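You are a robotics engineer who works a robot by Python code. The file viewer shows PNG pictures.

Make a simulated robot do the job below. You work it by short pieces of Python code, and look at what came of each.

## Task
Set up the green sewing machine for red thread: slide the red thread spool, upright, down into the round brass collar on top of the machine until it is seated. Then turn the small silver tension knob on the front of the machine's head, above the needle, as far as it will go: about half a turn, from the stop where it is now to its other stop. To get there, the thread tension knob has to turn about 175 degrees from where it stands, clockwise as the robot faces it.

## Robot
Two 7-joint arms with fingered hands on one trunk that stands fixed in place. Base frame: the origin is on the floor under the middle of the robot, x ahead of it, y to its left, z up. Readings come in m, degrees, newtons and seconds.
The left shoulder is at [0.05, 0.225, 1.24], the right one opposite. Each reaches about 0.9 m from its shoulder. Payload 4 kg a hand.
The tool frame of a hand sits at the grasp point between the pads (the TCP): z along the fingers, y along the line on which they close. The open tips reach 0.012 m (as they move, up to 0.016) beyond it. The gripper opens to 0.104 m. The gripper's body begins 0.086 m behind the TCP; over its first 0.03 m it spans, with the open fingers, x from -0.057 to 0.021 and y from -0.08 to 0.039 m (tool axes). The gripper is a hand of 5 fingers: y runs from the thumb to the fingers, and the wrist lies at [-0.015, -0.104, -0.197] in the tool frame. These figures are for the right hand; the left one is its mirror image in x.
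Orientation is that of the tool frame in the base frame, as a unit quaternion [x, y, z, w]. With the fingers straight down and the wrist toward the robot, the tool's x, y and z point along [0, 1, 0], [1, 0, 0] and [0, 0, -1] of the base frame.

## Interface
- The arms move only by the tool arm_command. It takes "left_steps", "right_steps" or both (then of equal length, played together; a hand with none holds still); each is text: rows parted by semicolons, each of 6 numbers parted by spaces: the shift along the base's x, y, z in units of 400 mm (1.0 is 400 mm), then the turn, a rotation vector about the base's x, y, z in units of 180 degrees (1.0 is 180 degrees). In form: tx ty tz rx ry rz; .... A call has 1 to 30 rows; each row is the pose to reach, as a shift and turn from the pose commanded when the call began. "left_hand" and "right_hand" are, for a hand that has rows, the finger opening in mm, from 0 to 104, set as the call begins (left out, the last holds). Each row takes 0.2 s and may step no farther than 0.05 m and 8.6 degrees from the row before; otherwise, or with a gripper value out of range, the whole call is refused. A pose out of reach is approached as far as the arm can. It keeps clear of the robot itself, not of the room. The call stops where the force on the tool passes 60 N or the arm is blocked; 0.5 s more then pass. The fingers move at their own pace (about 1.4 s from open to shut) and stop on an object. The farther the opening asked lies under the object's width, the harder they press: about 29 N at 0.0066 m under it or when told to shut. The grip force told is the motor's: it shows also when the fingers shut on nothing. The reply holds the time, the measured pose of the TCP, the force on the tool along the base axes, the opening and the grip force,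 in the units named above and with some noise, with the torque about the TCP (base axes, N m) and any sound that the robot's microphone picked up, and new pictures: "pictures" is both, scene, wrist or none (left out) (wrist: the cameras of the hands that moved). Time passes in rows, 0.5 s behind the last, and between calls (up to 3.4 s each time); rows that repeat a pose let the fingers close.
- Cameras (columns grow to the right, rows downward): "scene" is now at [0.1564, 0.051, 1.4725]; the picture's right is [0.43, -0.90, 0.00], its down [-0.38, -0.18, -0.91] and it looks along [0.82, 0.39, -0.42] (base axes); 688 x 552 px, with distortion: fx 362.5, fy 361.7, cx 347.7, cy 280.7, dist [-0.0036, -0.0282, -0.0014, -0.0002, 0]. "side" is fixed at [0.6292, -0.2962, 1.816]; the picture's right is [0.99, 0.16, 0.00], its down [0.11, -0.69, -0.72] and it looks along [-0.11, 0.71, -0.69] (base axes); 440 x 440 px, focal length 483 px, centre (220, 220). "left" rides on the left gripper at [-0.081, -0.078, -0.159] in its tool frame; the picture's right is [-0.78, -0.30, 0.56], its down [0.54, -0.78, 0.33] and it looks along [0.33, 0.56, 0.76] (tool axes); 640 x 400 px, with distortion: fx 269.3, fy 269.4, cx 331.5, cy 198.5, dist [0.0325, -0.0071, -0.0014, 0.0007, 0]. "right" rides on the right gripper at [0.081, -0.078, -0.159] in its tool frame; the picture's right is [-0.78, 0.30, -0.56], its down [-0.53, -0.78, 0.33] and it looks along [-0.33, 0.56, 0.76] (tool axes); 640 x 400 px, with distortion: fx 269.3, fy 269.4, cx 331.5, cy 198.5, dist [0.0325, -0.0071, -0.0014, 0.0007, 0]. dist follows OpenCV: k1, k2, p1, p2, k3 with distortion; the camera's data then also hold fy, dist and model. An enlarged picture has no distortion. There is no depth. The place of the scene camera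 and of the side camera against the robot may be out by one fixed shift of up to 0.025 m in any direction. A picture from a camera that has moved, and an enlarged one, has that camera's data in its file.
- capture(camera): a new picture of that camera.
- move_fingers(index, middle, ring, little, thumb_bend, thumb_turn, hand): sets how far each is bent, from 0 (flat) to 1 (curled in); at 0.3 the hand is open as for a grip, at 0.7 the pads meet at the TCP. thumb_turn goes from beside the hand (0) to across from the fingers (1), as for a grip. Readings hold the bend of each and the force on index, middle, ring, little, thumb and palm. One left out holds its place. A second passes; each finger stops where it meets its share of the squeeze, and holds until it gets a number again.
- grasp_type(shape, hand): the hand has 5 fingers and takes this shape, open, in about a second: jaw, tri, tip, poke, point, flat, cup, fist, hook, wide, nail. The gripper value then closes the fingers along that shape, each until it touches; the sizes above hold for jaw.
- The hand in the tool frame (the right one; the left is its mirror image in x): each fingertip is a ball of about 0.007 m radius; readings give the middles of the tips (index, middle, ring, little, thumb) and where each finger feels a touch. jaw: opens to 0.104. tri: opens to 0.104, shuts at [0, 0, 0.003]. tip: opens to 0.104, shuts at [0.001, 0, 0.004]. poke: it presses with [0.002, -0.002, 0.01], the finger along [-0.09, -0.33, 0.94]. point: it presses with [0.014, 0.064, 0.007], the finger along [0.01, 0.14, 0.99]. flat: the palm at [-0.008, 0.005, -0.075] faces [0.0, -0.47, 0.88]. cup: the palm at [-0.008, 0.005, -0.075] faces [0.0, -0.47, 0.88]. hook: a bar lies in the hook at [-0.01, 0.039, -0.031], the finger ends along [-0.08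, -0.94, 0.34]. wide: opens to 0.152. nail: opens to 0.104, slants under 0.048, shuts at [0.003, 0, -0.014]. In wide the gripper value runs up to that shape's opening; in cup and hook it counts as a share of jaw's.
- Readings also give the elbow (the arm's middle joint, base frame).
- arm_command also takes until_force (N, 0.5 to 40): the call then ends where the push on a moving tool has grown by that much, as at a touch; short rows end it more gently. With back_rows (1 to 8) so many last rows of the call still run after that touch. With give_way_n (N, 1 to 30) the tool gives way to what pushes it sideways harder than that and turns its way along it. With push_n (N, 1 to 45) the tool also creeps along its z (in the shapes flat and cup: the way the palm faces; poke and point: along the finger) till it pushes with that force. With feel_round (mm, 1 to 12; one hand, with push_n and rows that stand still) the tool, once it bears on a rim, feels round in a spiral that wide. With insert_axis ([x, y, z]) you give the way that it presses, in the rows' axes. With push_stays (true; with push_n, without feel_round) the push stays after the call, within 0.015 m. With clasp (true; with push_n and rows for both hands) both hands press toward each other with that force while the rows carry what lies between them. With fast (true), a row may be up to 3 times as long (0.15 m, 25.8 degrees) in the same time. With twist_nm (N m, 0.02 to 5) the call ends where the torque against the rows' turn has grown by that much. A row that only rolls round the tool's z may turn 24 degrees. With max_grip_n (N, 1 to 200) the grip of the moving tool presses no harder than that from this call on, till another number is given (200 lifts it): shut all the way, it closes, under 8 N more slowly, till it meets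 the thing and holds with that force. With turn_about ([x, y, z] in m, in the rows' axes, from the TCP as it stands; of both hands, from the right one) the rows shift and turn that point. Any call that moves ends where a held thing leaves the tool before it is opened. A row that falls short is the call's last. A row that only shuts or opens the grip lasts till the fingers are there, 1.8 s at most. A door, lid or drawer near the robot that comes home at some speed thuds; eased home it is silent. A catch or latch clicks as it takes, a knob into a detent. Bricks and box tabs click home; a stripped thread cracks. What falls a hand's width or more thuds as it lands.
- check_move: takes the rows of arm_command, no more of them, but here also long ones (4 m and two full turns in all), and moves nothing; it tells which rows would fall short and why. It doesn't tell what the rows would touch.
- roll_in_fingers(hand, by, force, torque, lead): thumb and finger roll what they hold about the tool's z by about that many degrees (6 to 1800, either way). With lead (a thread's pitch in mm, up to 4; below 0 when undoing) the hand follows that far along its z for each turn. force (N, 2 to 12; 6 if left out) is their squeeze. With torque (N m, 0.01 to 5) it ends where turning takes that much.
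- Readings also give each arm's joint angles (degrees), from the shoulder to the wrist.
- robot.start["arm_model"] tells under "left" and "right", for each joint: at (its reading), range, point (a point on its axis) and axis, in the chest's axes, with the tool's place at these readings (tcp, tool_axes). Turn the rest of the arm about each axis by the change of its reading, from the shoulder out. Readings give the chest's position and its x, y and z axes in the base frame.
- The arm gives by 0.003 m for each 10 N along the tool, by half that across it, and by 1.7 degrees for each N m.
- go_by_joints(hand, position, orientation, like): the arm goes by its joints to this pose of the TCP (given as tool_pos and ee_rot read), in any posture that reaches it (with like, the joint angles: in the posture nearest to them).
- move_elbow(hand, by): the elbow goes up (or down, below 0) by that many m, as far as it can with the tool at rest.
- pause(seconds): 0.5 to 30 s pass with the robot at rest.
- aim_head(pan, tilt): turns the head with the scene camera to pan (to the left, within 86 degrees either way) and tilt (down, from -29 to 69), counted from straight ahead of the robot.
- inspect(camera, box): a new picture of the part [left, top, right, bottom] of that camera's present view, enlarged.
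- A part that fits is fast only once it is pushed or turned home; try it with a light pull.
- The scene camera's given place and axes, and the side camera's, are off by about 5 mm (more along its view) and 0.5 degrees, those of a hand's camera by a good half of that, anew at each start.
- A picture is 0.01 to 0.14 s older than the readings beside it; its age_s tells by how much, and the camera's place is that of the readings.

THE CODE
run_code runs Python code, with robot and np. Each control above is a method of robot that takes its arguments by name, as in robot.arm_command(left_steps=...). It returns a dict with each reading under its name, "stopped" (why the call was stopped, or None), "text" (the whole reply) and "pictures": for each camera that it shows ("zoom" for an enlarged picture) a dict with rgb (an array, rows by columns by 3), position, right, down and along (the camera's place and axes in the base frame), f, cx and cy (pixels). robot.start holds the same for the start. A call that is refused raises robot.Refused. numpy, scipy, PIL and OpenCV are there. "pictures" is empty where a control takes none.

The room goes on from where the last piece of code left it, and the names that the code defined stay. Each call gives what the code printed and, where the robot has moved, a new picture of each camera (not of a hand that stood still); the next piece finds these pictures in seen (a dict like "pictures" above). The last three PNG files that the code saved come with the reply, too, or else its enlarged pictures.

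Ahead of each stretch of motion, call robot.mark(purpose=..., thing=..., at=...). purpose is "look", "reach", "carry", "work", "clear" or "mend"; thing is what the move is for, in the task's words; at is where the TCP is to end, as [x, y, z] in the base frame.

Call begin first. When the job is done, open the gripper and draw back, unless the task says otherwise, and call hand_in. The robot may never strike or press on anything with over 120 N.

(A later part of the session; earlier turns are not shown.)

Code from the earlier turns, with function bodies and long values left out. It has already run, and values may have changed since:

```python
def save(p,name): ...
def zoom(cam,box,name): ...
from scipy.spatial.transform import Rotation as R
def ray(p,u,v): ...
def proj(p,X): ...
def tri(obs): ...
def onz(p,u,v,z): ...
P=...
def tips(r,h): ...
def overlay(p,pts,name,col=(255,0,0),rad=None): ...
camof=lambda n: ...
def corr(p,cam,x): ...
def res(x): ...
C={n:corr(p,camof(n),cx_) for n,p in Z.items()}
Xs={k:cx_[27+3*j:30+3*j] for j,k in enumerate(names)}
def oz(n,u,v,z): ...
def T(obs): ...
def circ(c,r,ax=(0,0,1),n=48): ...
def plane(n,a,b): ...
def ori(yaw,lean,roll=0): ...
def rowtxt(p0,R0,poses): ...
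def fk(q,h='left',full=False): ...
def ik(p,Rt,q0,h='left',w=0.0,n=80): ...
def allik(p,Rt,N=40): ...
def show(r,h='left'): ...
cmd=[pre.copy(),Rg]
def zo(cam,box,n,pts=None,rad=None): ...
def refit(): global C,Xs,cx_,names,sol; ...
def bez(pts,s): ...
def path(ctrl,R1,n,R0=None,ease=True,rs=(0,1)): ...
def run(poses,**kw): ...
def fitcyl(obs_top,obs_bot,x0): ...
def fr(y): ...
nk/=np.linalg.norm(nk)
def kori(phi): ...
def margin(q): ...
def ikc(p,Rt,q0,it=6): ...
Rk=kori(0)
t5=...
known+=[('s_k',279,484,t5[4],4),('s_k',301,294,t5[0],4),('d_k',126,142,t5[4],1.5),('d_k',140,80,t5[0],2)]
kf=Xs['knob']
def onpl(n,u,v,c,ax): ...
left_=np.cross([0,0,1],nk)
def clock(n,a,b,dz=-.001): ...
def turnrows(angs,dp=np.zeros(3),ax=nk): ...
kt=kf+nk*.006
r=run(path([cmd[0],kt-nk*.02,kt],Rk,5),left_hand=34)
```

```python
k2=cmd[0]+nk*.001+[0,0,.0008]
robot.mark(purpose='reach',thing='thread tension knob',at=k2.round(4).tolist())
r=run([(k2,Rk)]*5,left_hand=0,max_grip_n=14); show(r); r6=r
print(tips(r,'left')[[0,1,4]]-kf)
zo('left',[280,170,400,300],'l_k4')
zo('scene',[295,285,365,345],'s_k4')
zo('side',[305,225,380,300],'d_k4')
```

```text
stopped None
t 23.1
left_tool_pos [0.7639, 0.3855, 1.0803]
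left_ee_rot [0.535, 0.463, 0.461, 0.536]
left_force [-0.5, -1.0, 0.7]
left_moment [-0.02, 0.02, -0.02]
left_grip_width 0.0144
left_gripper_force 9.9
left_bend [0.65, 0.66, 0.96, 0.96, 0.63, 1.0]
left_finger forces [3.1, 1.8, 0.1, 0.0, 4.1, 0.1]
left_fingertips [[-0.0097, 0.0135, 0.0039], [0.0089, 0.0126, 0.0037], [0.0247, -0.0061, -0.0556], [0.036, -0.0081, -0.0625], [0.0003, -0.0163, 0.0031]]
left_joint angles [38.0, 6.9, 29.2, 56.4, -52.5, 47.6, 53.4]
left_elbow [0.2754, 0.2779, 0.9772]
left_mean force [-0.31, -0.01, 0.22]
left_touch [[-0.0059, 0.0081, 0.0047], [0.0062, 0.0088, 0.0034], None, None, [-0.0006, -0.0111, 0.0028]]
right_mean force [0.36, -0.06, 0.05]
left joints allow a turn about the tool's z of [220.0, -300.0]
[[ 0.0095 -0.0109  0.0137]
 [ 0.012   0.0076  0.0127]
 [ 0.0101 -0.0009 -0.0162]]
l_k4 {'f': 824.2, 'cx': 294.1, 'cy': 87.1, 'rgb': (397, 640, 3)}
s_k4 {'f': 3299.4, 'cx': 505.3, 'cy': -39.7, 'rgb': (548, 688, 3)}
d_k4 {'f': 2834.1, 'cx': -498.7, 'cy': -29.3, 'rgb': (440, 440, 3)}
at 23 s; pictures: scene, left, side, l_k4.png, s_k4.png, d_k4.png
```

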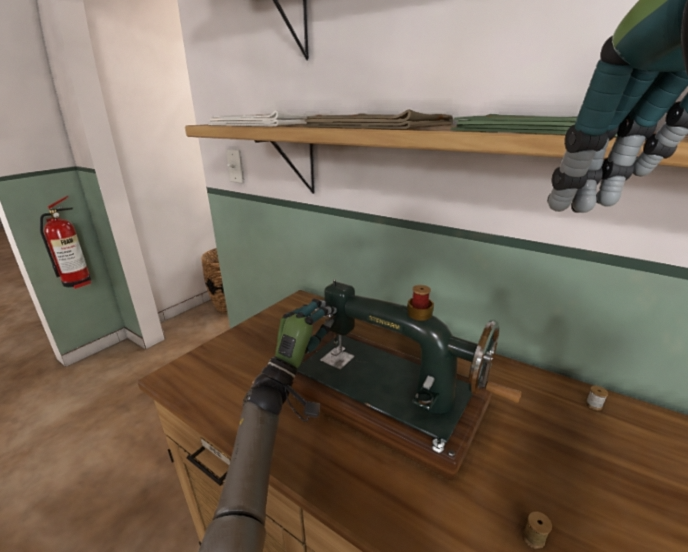

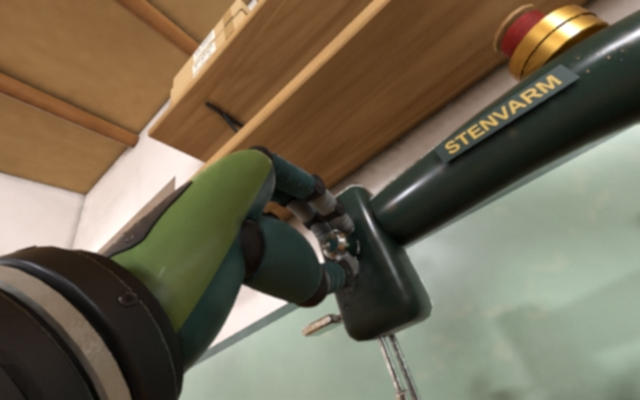

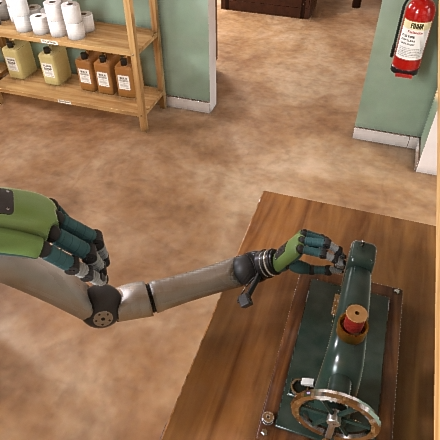

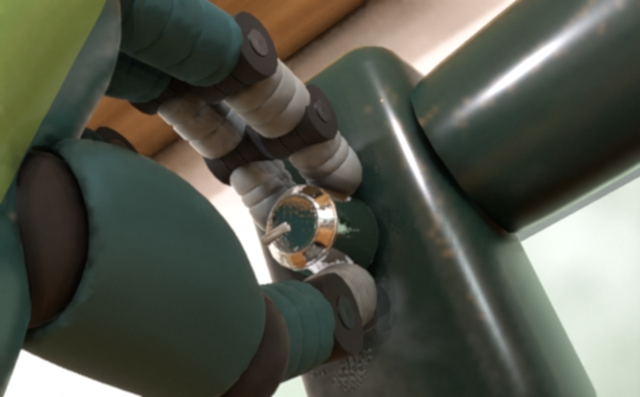

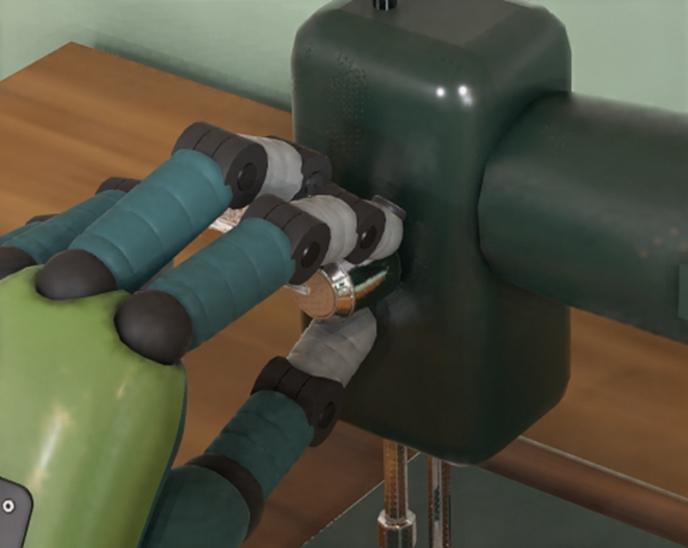

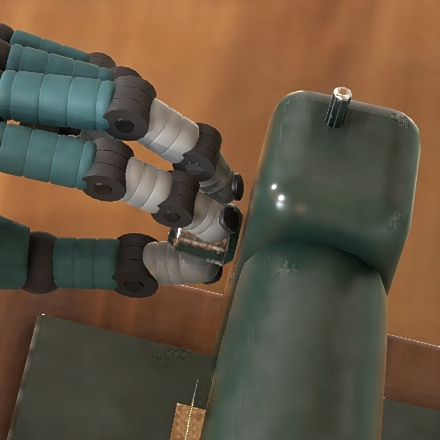

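```python
angs=[1.5,5,11,18.5]+[18.5+8.4*i for i in range(1,17)]+[160,166,171,175,178,181,184,187,190]
print(len(angs),angs)
robot.mark(purpose='work',thing='thread tension knob',at=k2.round(4).tolist())
r=robot.arm_command(left_steps=turnrows(angs),twist_nm=0.15); show(r); r7=r
def phi_of(r):
    y=R.from_quat(r['left_ee_rot']).as_matrix()[:,1]; return np.degrees(np.arctan2(-y@left_,y[2]))%360
print('hand turn',phi_of(r))
zo('left',[280,170,400,300],'l_k5')
zo('scene',[295,285,365,345],'s_k5')
zo('side',[305,225,380,300],'d_k5')
```

```text
29 [1.5, 5, 11, 18.5, 26.9, 35.3, 43.7, 52.1, 60.5, 68.9, 77.30000000000001, 85.7, 94.10000000000001, 102.5, 110.9, 119.30000000000001, 127.7, 136.10000000000002, 144.5, 152.9, 160, 166, 171, 175, 178, 181, 184, 187, 190]
stopped None
t 29.3
left_tool_pos [0.763, 0.3842, 1.0792]
left_ee_rot [-0.415, 0.574, -0.492, 0.507]
left_force [-3.9, -6.4, 0.4]
left_moment [-0.07, 0.01, -0.06]
left_grip_width 0.0125
left_gripper_force 14.1
left_bend [0.66, 0.67, 1.0, 1.0, 0.64, 1.0]
left_finger forces [8.6, 10.0, 0.0, 0.1, 13.4, 0.0]
left_fingertips [[-0.0078, 0.0119, 0.0041], [0.0092, 0.0111, 0.0041], [0.0254, -0.0037, -0.0654], [0.0368, -0.0059, -0.0709], [-0.0018, -0.0162, 0.003]]
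left_joint angles [47.2, 41.1, -27.3, 81.7, -141.3, 59.7, 3.1]
left_elbow [0.2593, 0.4478, 1.0707]
left_touch [[-0.0072, 0.0082, 0.0037], [0.0052, 0.0086, 0.0077], None, None, [-0.0021, -0.0115, 0.0033]]
left joints allow a turn about the tool's z of [30.0, -360.0]
hand turn 189.9935217237128
l_k5 {'f': 824.2, 'cx': 294.1, 'cy': 87.1, 'rgb': (397, 640, 3)}
s_k5 {'f': 3299.4, 'cx': 505.3, 'cy': -39.7, 'rgb': (548, 688, 3)}
d_k5 {'f': 2834.1, 'cx': -498.7, 'cy': -29.3, 'rgb': (440, 440, 3)}
at 29 s; pictures: scene, left, side, l_k5.png, s_k5.png, d_k5.png
```

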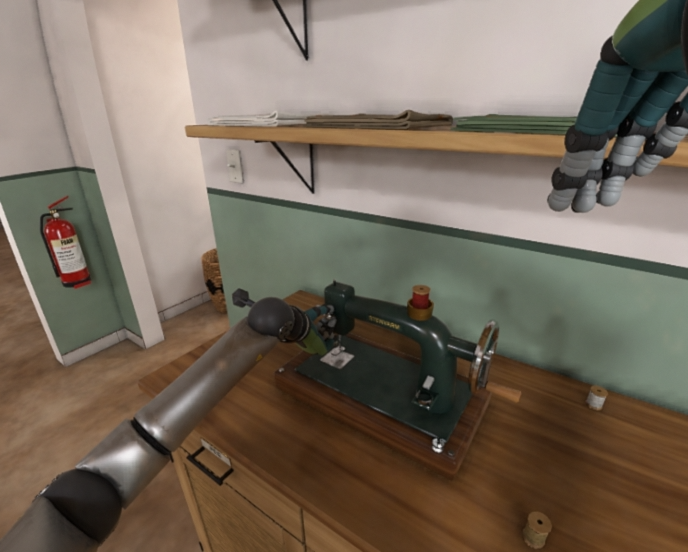

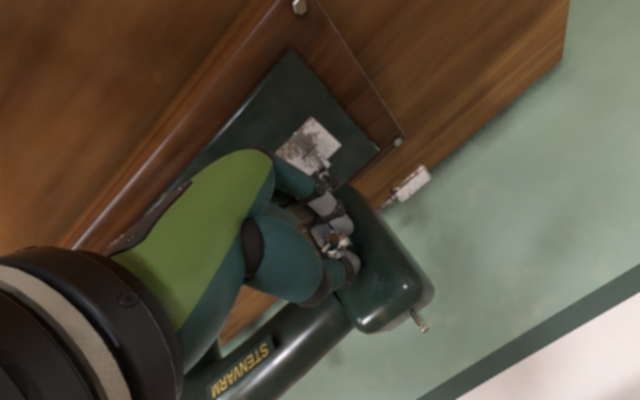

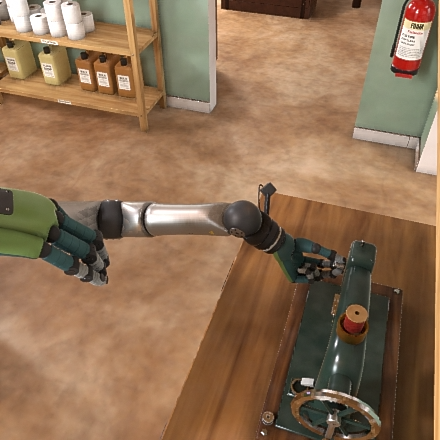

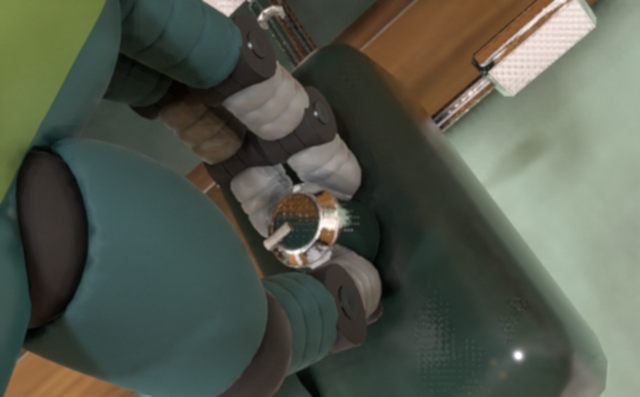

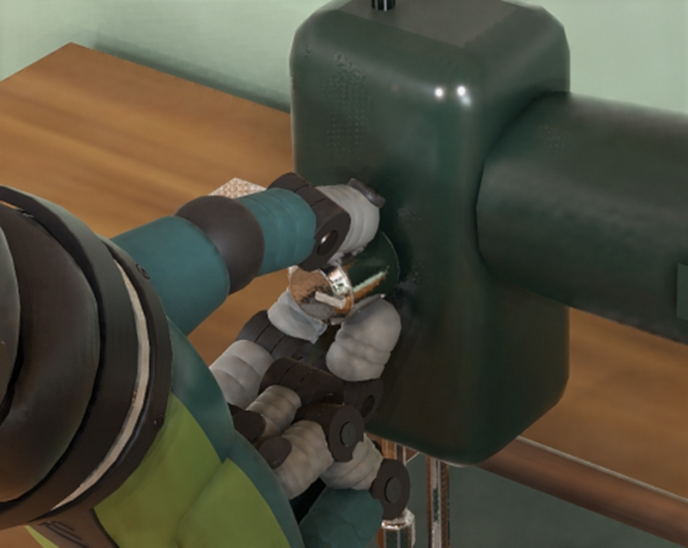

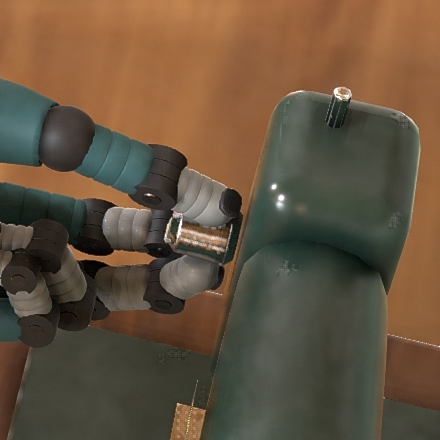

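```python
zo('left',[305,215,370,275],'l_k6')
zo('scene',[300,292,360,340],'s_k6')
print('pointer',clock('l_k5',(287,226),(266,246)),clock('s_k5',(316,295),(341,305)))
print('start again',clock('l_k3',(291,225),(264,239)),clock('s_k3',(307,291),(282,282)))
```

```text
l_k6 {'f': 1784.3, 'cx': 280.2, 'cy': -109.5, 'rgb': (397, 640, 3)}
s_k6 {'f': 4124.3, 'cx': 545.1, 'cy': -128.6, 'rgb': (548, 688, 3)}
pointer 87.46612635132799 92.6105807475031
start again -85.44155091647549 -89.56320625895894
at 29 s; pictures: l_k6.png, s_k6.png
```

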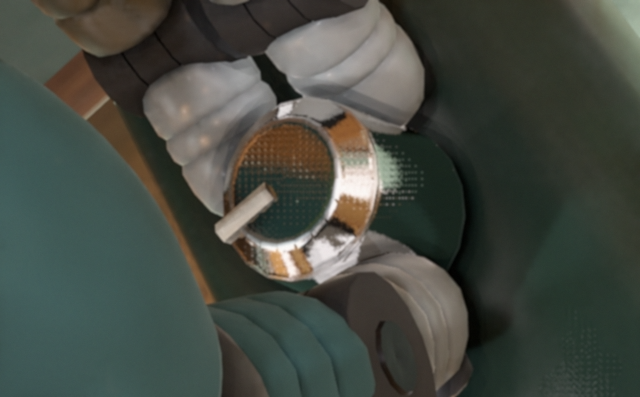

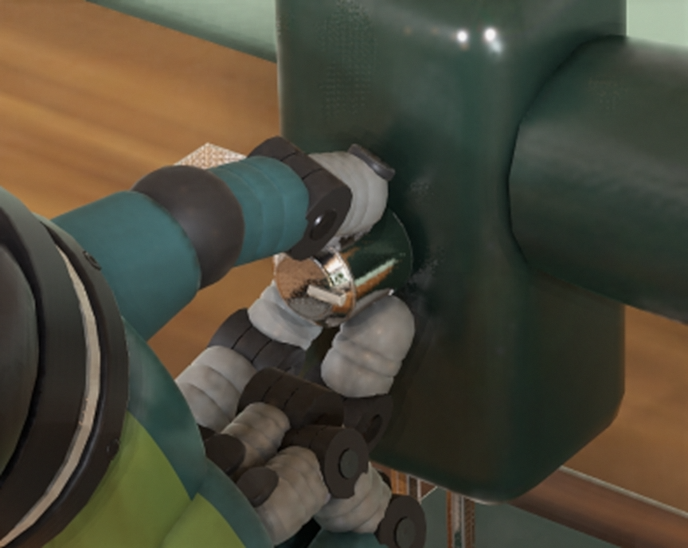

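```python
print('pointer',clock('l_k6',(270,191),(221,234)),clock('l_k6',(265,183),(214,226)),clock('s_k6',(308,290),(340,302)))
M=np.array(r7['left_moment']);F=np.array(r7['left_force'])
print('torque on axis',M@nk,'about knob axis',(M+np.cross(np.array(r7['left_tool_pos'])-kf,F))@nk)
```

```text
pointer 90.04007737189733 91.37025666617738 91.25681477362805
torque on axis -0.0707105211180683 about knob axis -0.07779973831558612
at 29 s; pictures: none, as the robot has not moved
```

```python
cmd[0]=k2.copy();cmd[1]=kori(190)
robot.mark(purpose='work',thing='thread tension knob',at=k2.round(4).tolist())
d=np.array([-.0005,-.001,0])
r=run([(k2+d*min(1,i/2),kori(190+2*i)) for i in (1,2,3,4)],twist_nm=0.08); show(r); r8=r
print('hand turn',phi_of(r),'torque',np.array(r['left_moment'])@nk)
zo('left',[305,215,370,275],'l_k7')
zo('scene',[300,292,360,340],'s_k7')
```

```text
stopped None
t 30.6
left_tool_pos [0.7643, 0.3859, 1.08]
left_ee_rot [-0.373, 0.602, -0.456, 0.539]
left_force [-1.1, -1.8, 0.3]
left_moment [-0.09, 0.06, -0.03]
left_grip_width 0.0124
left_gripper_force 13.9
left_bend [0.66, 0.67, 1.0, 1.0, 0.63, 1.0]
left_finger forces [7.3, 8.9, 0.1, 0.0, 13.5, 0.0]
left_fingertips [[-0.0078, 0.0119, 0.0041], [0.0087, 0.012, 0.004], [0.0254, -0.0037, -0.0654], [0.0368, -0.0059, -0.0709], [-0.0018, -0.0162, 0.003]]
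left_joint angles [47.4, 41.6, -29.9, 83.0, -147.8, 59.6, 2.7]
left_elbow [0.2617, 0.4488, 1.0718]
left_touch [[-0.0047, 0.0086, 0.0045], [0.0061, 0.008, 0.0066], None, None, [-0.0002, -0.011, 0.0035]]
left joints allow a turn about the tool's z of [20.0, -360.0]
hand turn 197.98652773484275 torque -0.09767886404014033
l_k7 {'f': 1784.3, 'cx': 280.2, 'cy': -109.5, 'rgb': (397, 640, 3)}
s_k7 {'f': 4124.3, 'cx': 545.1, 'cy': -128.6, 'rgb': (548, 688, 3)}
at 31 s; pictures: scene, left, side, l_k7.png, s_k7.png
```

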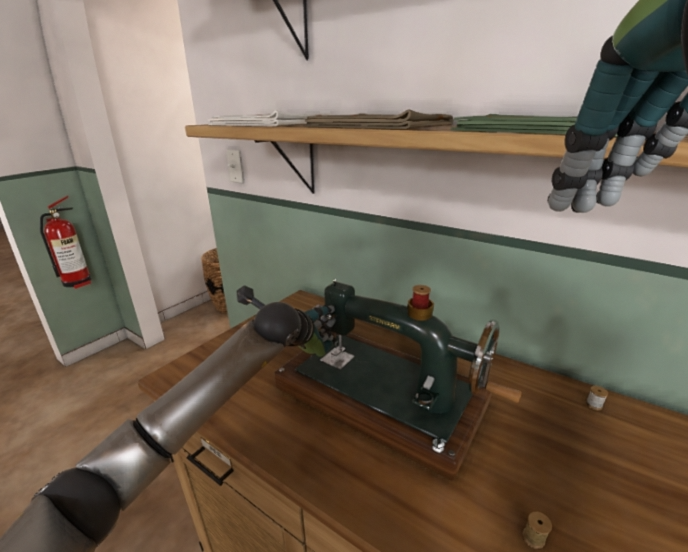

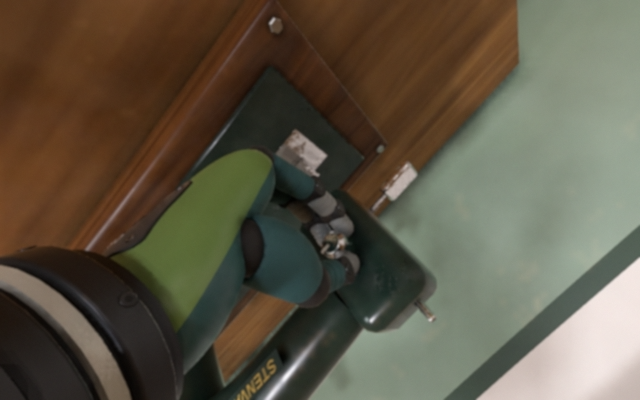

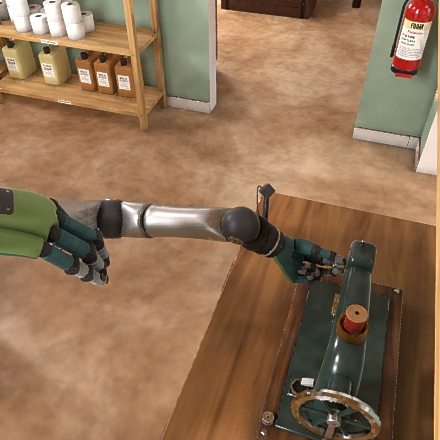

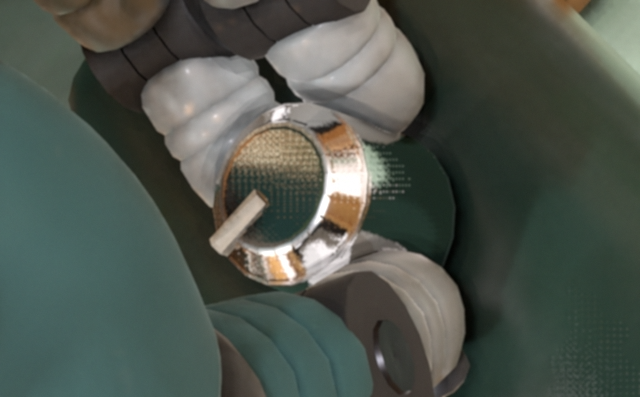

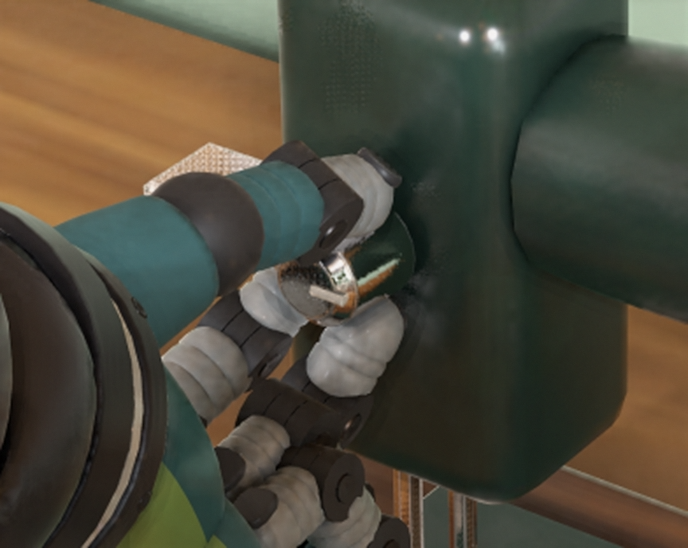

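```python
print('pointer',clock('l_k7',(261,198),(217,248)),clock('s_k7',(310,289),(343,301)))
end=cmd[0]-nk*.15+[0,0,.02]
pb=path([cmd[0],cmd[0]-nk*.08,end],kori(160),10,rs=(.25,1))
ck=robot.check_move(left_steps=rowtxt(cmd[0],cmd[1],pb))['text'];print(ck)
if ck.startswith('every row'):
    robot.mark(purpose='clear',thing='thread tension knob',at=end.round(4).tolist())
    r=run([(cmd[0].copy(),cmd[1])]+pb,left_hand=48); show(r)
    zo('scene',[300,292,360,340],'s_k8')
    zo('scene',[385,272,457,332],'s_fin')
    zo('side',[315,285,395,365],'d_fin')
```

```text
pointer 89.67592867307403 90.63559265665221
every row is in reach
left fingertips at the last pose, as now bent (base frame): [[0.62, 0.41, 1.086], [0.618, 0.394, 1.092], [0.547, 0.394, 1.112], [0.541, 0.385, 1.118], [0.62, 0.414, 1.114]]
stopped None
t 34.3
left_tool_pos [0.6151, 0.4074, 1.1013]
left_ee_rot [0.549, -0.445, 0.608, -0.363]
left_force [-0.4, -0.6, -0.2]
left_moment [-0.02, -0.01, -0.02]
left_grip_width 0.0484
left_gripper_force 0.1
left_bend [0.52, 0.51, 0.95, 0.96, 0.51, 1.0]
left_finger forces [0.0, 0.0, 0.0, 0.1, 0.0, 0.0]
left_fingertips [[-0.0076, 0.0309, 0.0038], [0.0086, 0.0317, 0.0044], [0.0248, -0.0075, -0.0549], [0.0357, -0.0084, -0.0618], [-0.0004, -0.032, 0.0029]]
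left_joint angles [18.4, 58.6, -1.5, 106.1, -109.2, 59.5, 17.4]
left_elbow [0.1251, 0.5218, 1.0745]
left joints allow a turn about the tool's z of [60.0, -360.0]
s_k8 {'f': 4124.3, 'cx': 545.1, 'cy': -128.6, 'rgb': (548, 688, 3)}
s_fin {'f': 3294.4, 'cx': -323.0, 'cy': 79.0, 'rgb': (548, 688, 3)}
d_fin {'f': 2657.0, 'cx': -522.5, 'cy': -357.5, 'rgb': (440, 440, 3)}
at 34 s; pictures: scene, left, side, s_k8.png, s_fin.png, d_fin.png
```

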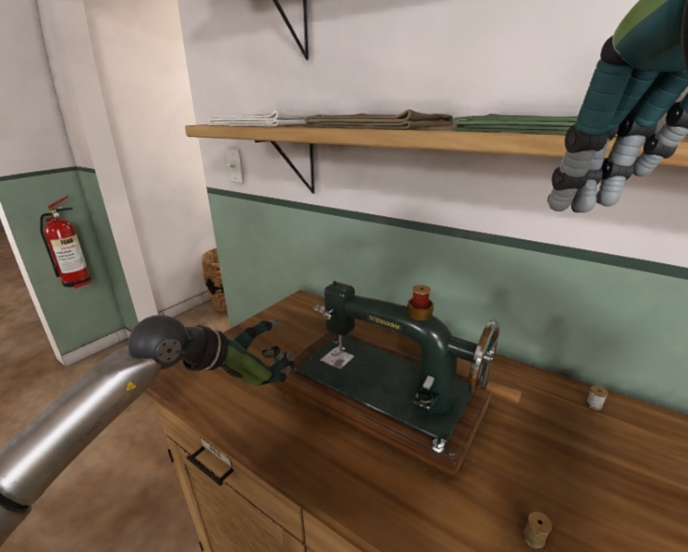

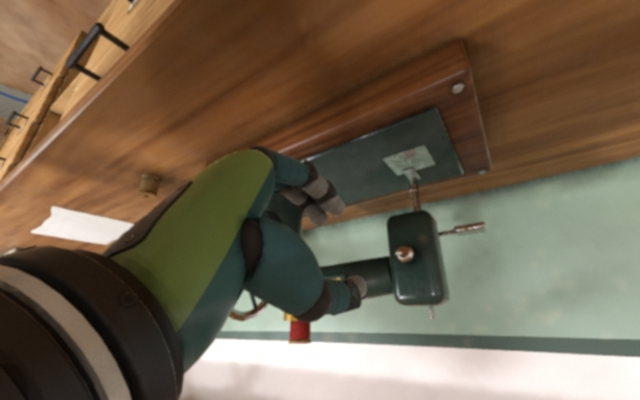

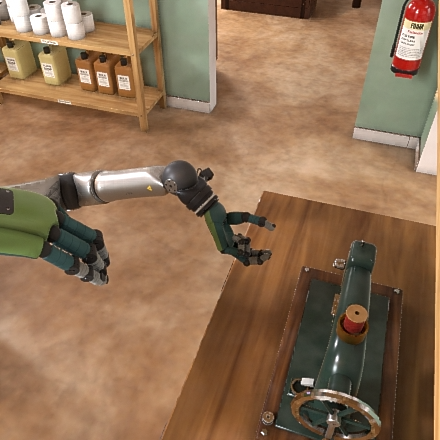

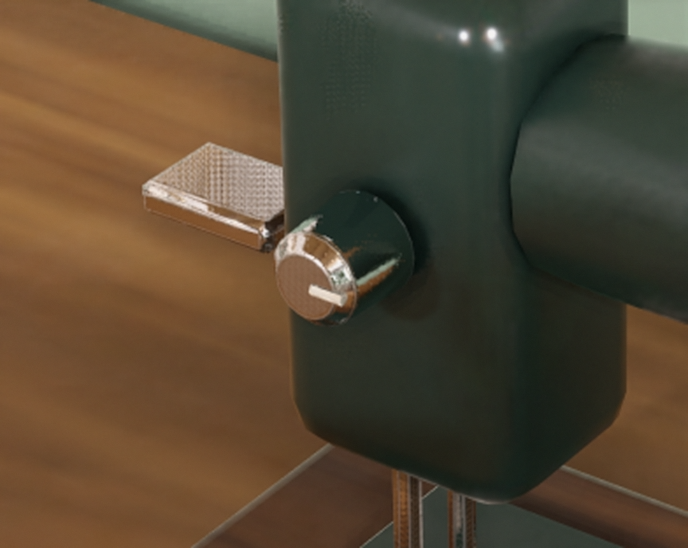

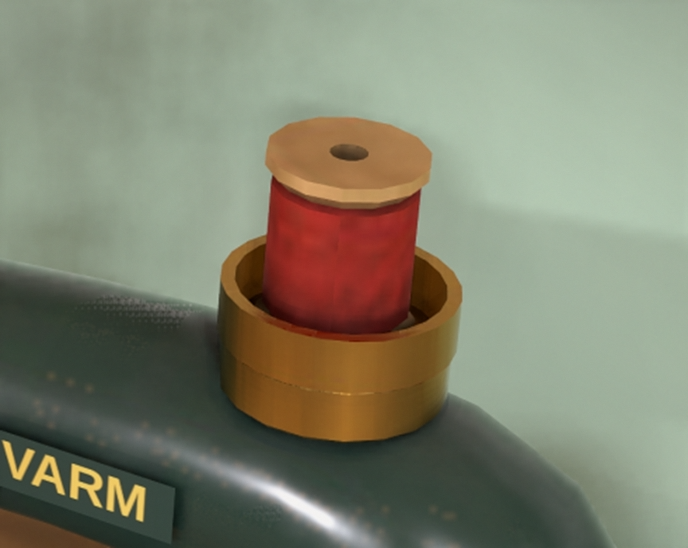

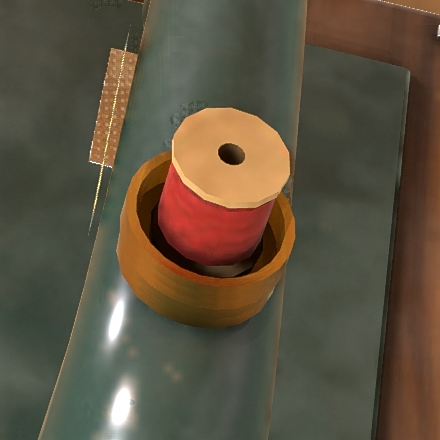

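```python
print('pointer',clock('s_k8',(309,289),(343,301)))
t,e=T([('s_fin',349,152),('d_fin',231.5,154)]);print('spool top minus rim centre',t-Xs['collar'],e)
```

```text
pointer 90.05428517909364
spool top minus rim centre [0.0007 0.0014 0.0299] [np.float64(0.0), np.float64(0.0)]
at 34 s; pictures: none, as the robot has not moved
```

Request:
hand_in()

```text
Handed in.
```

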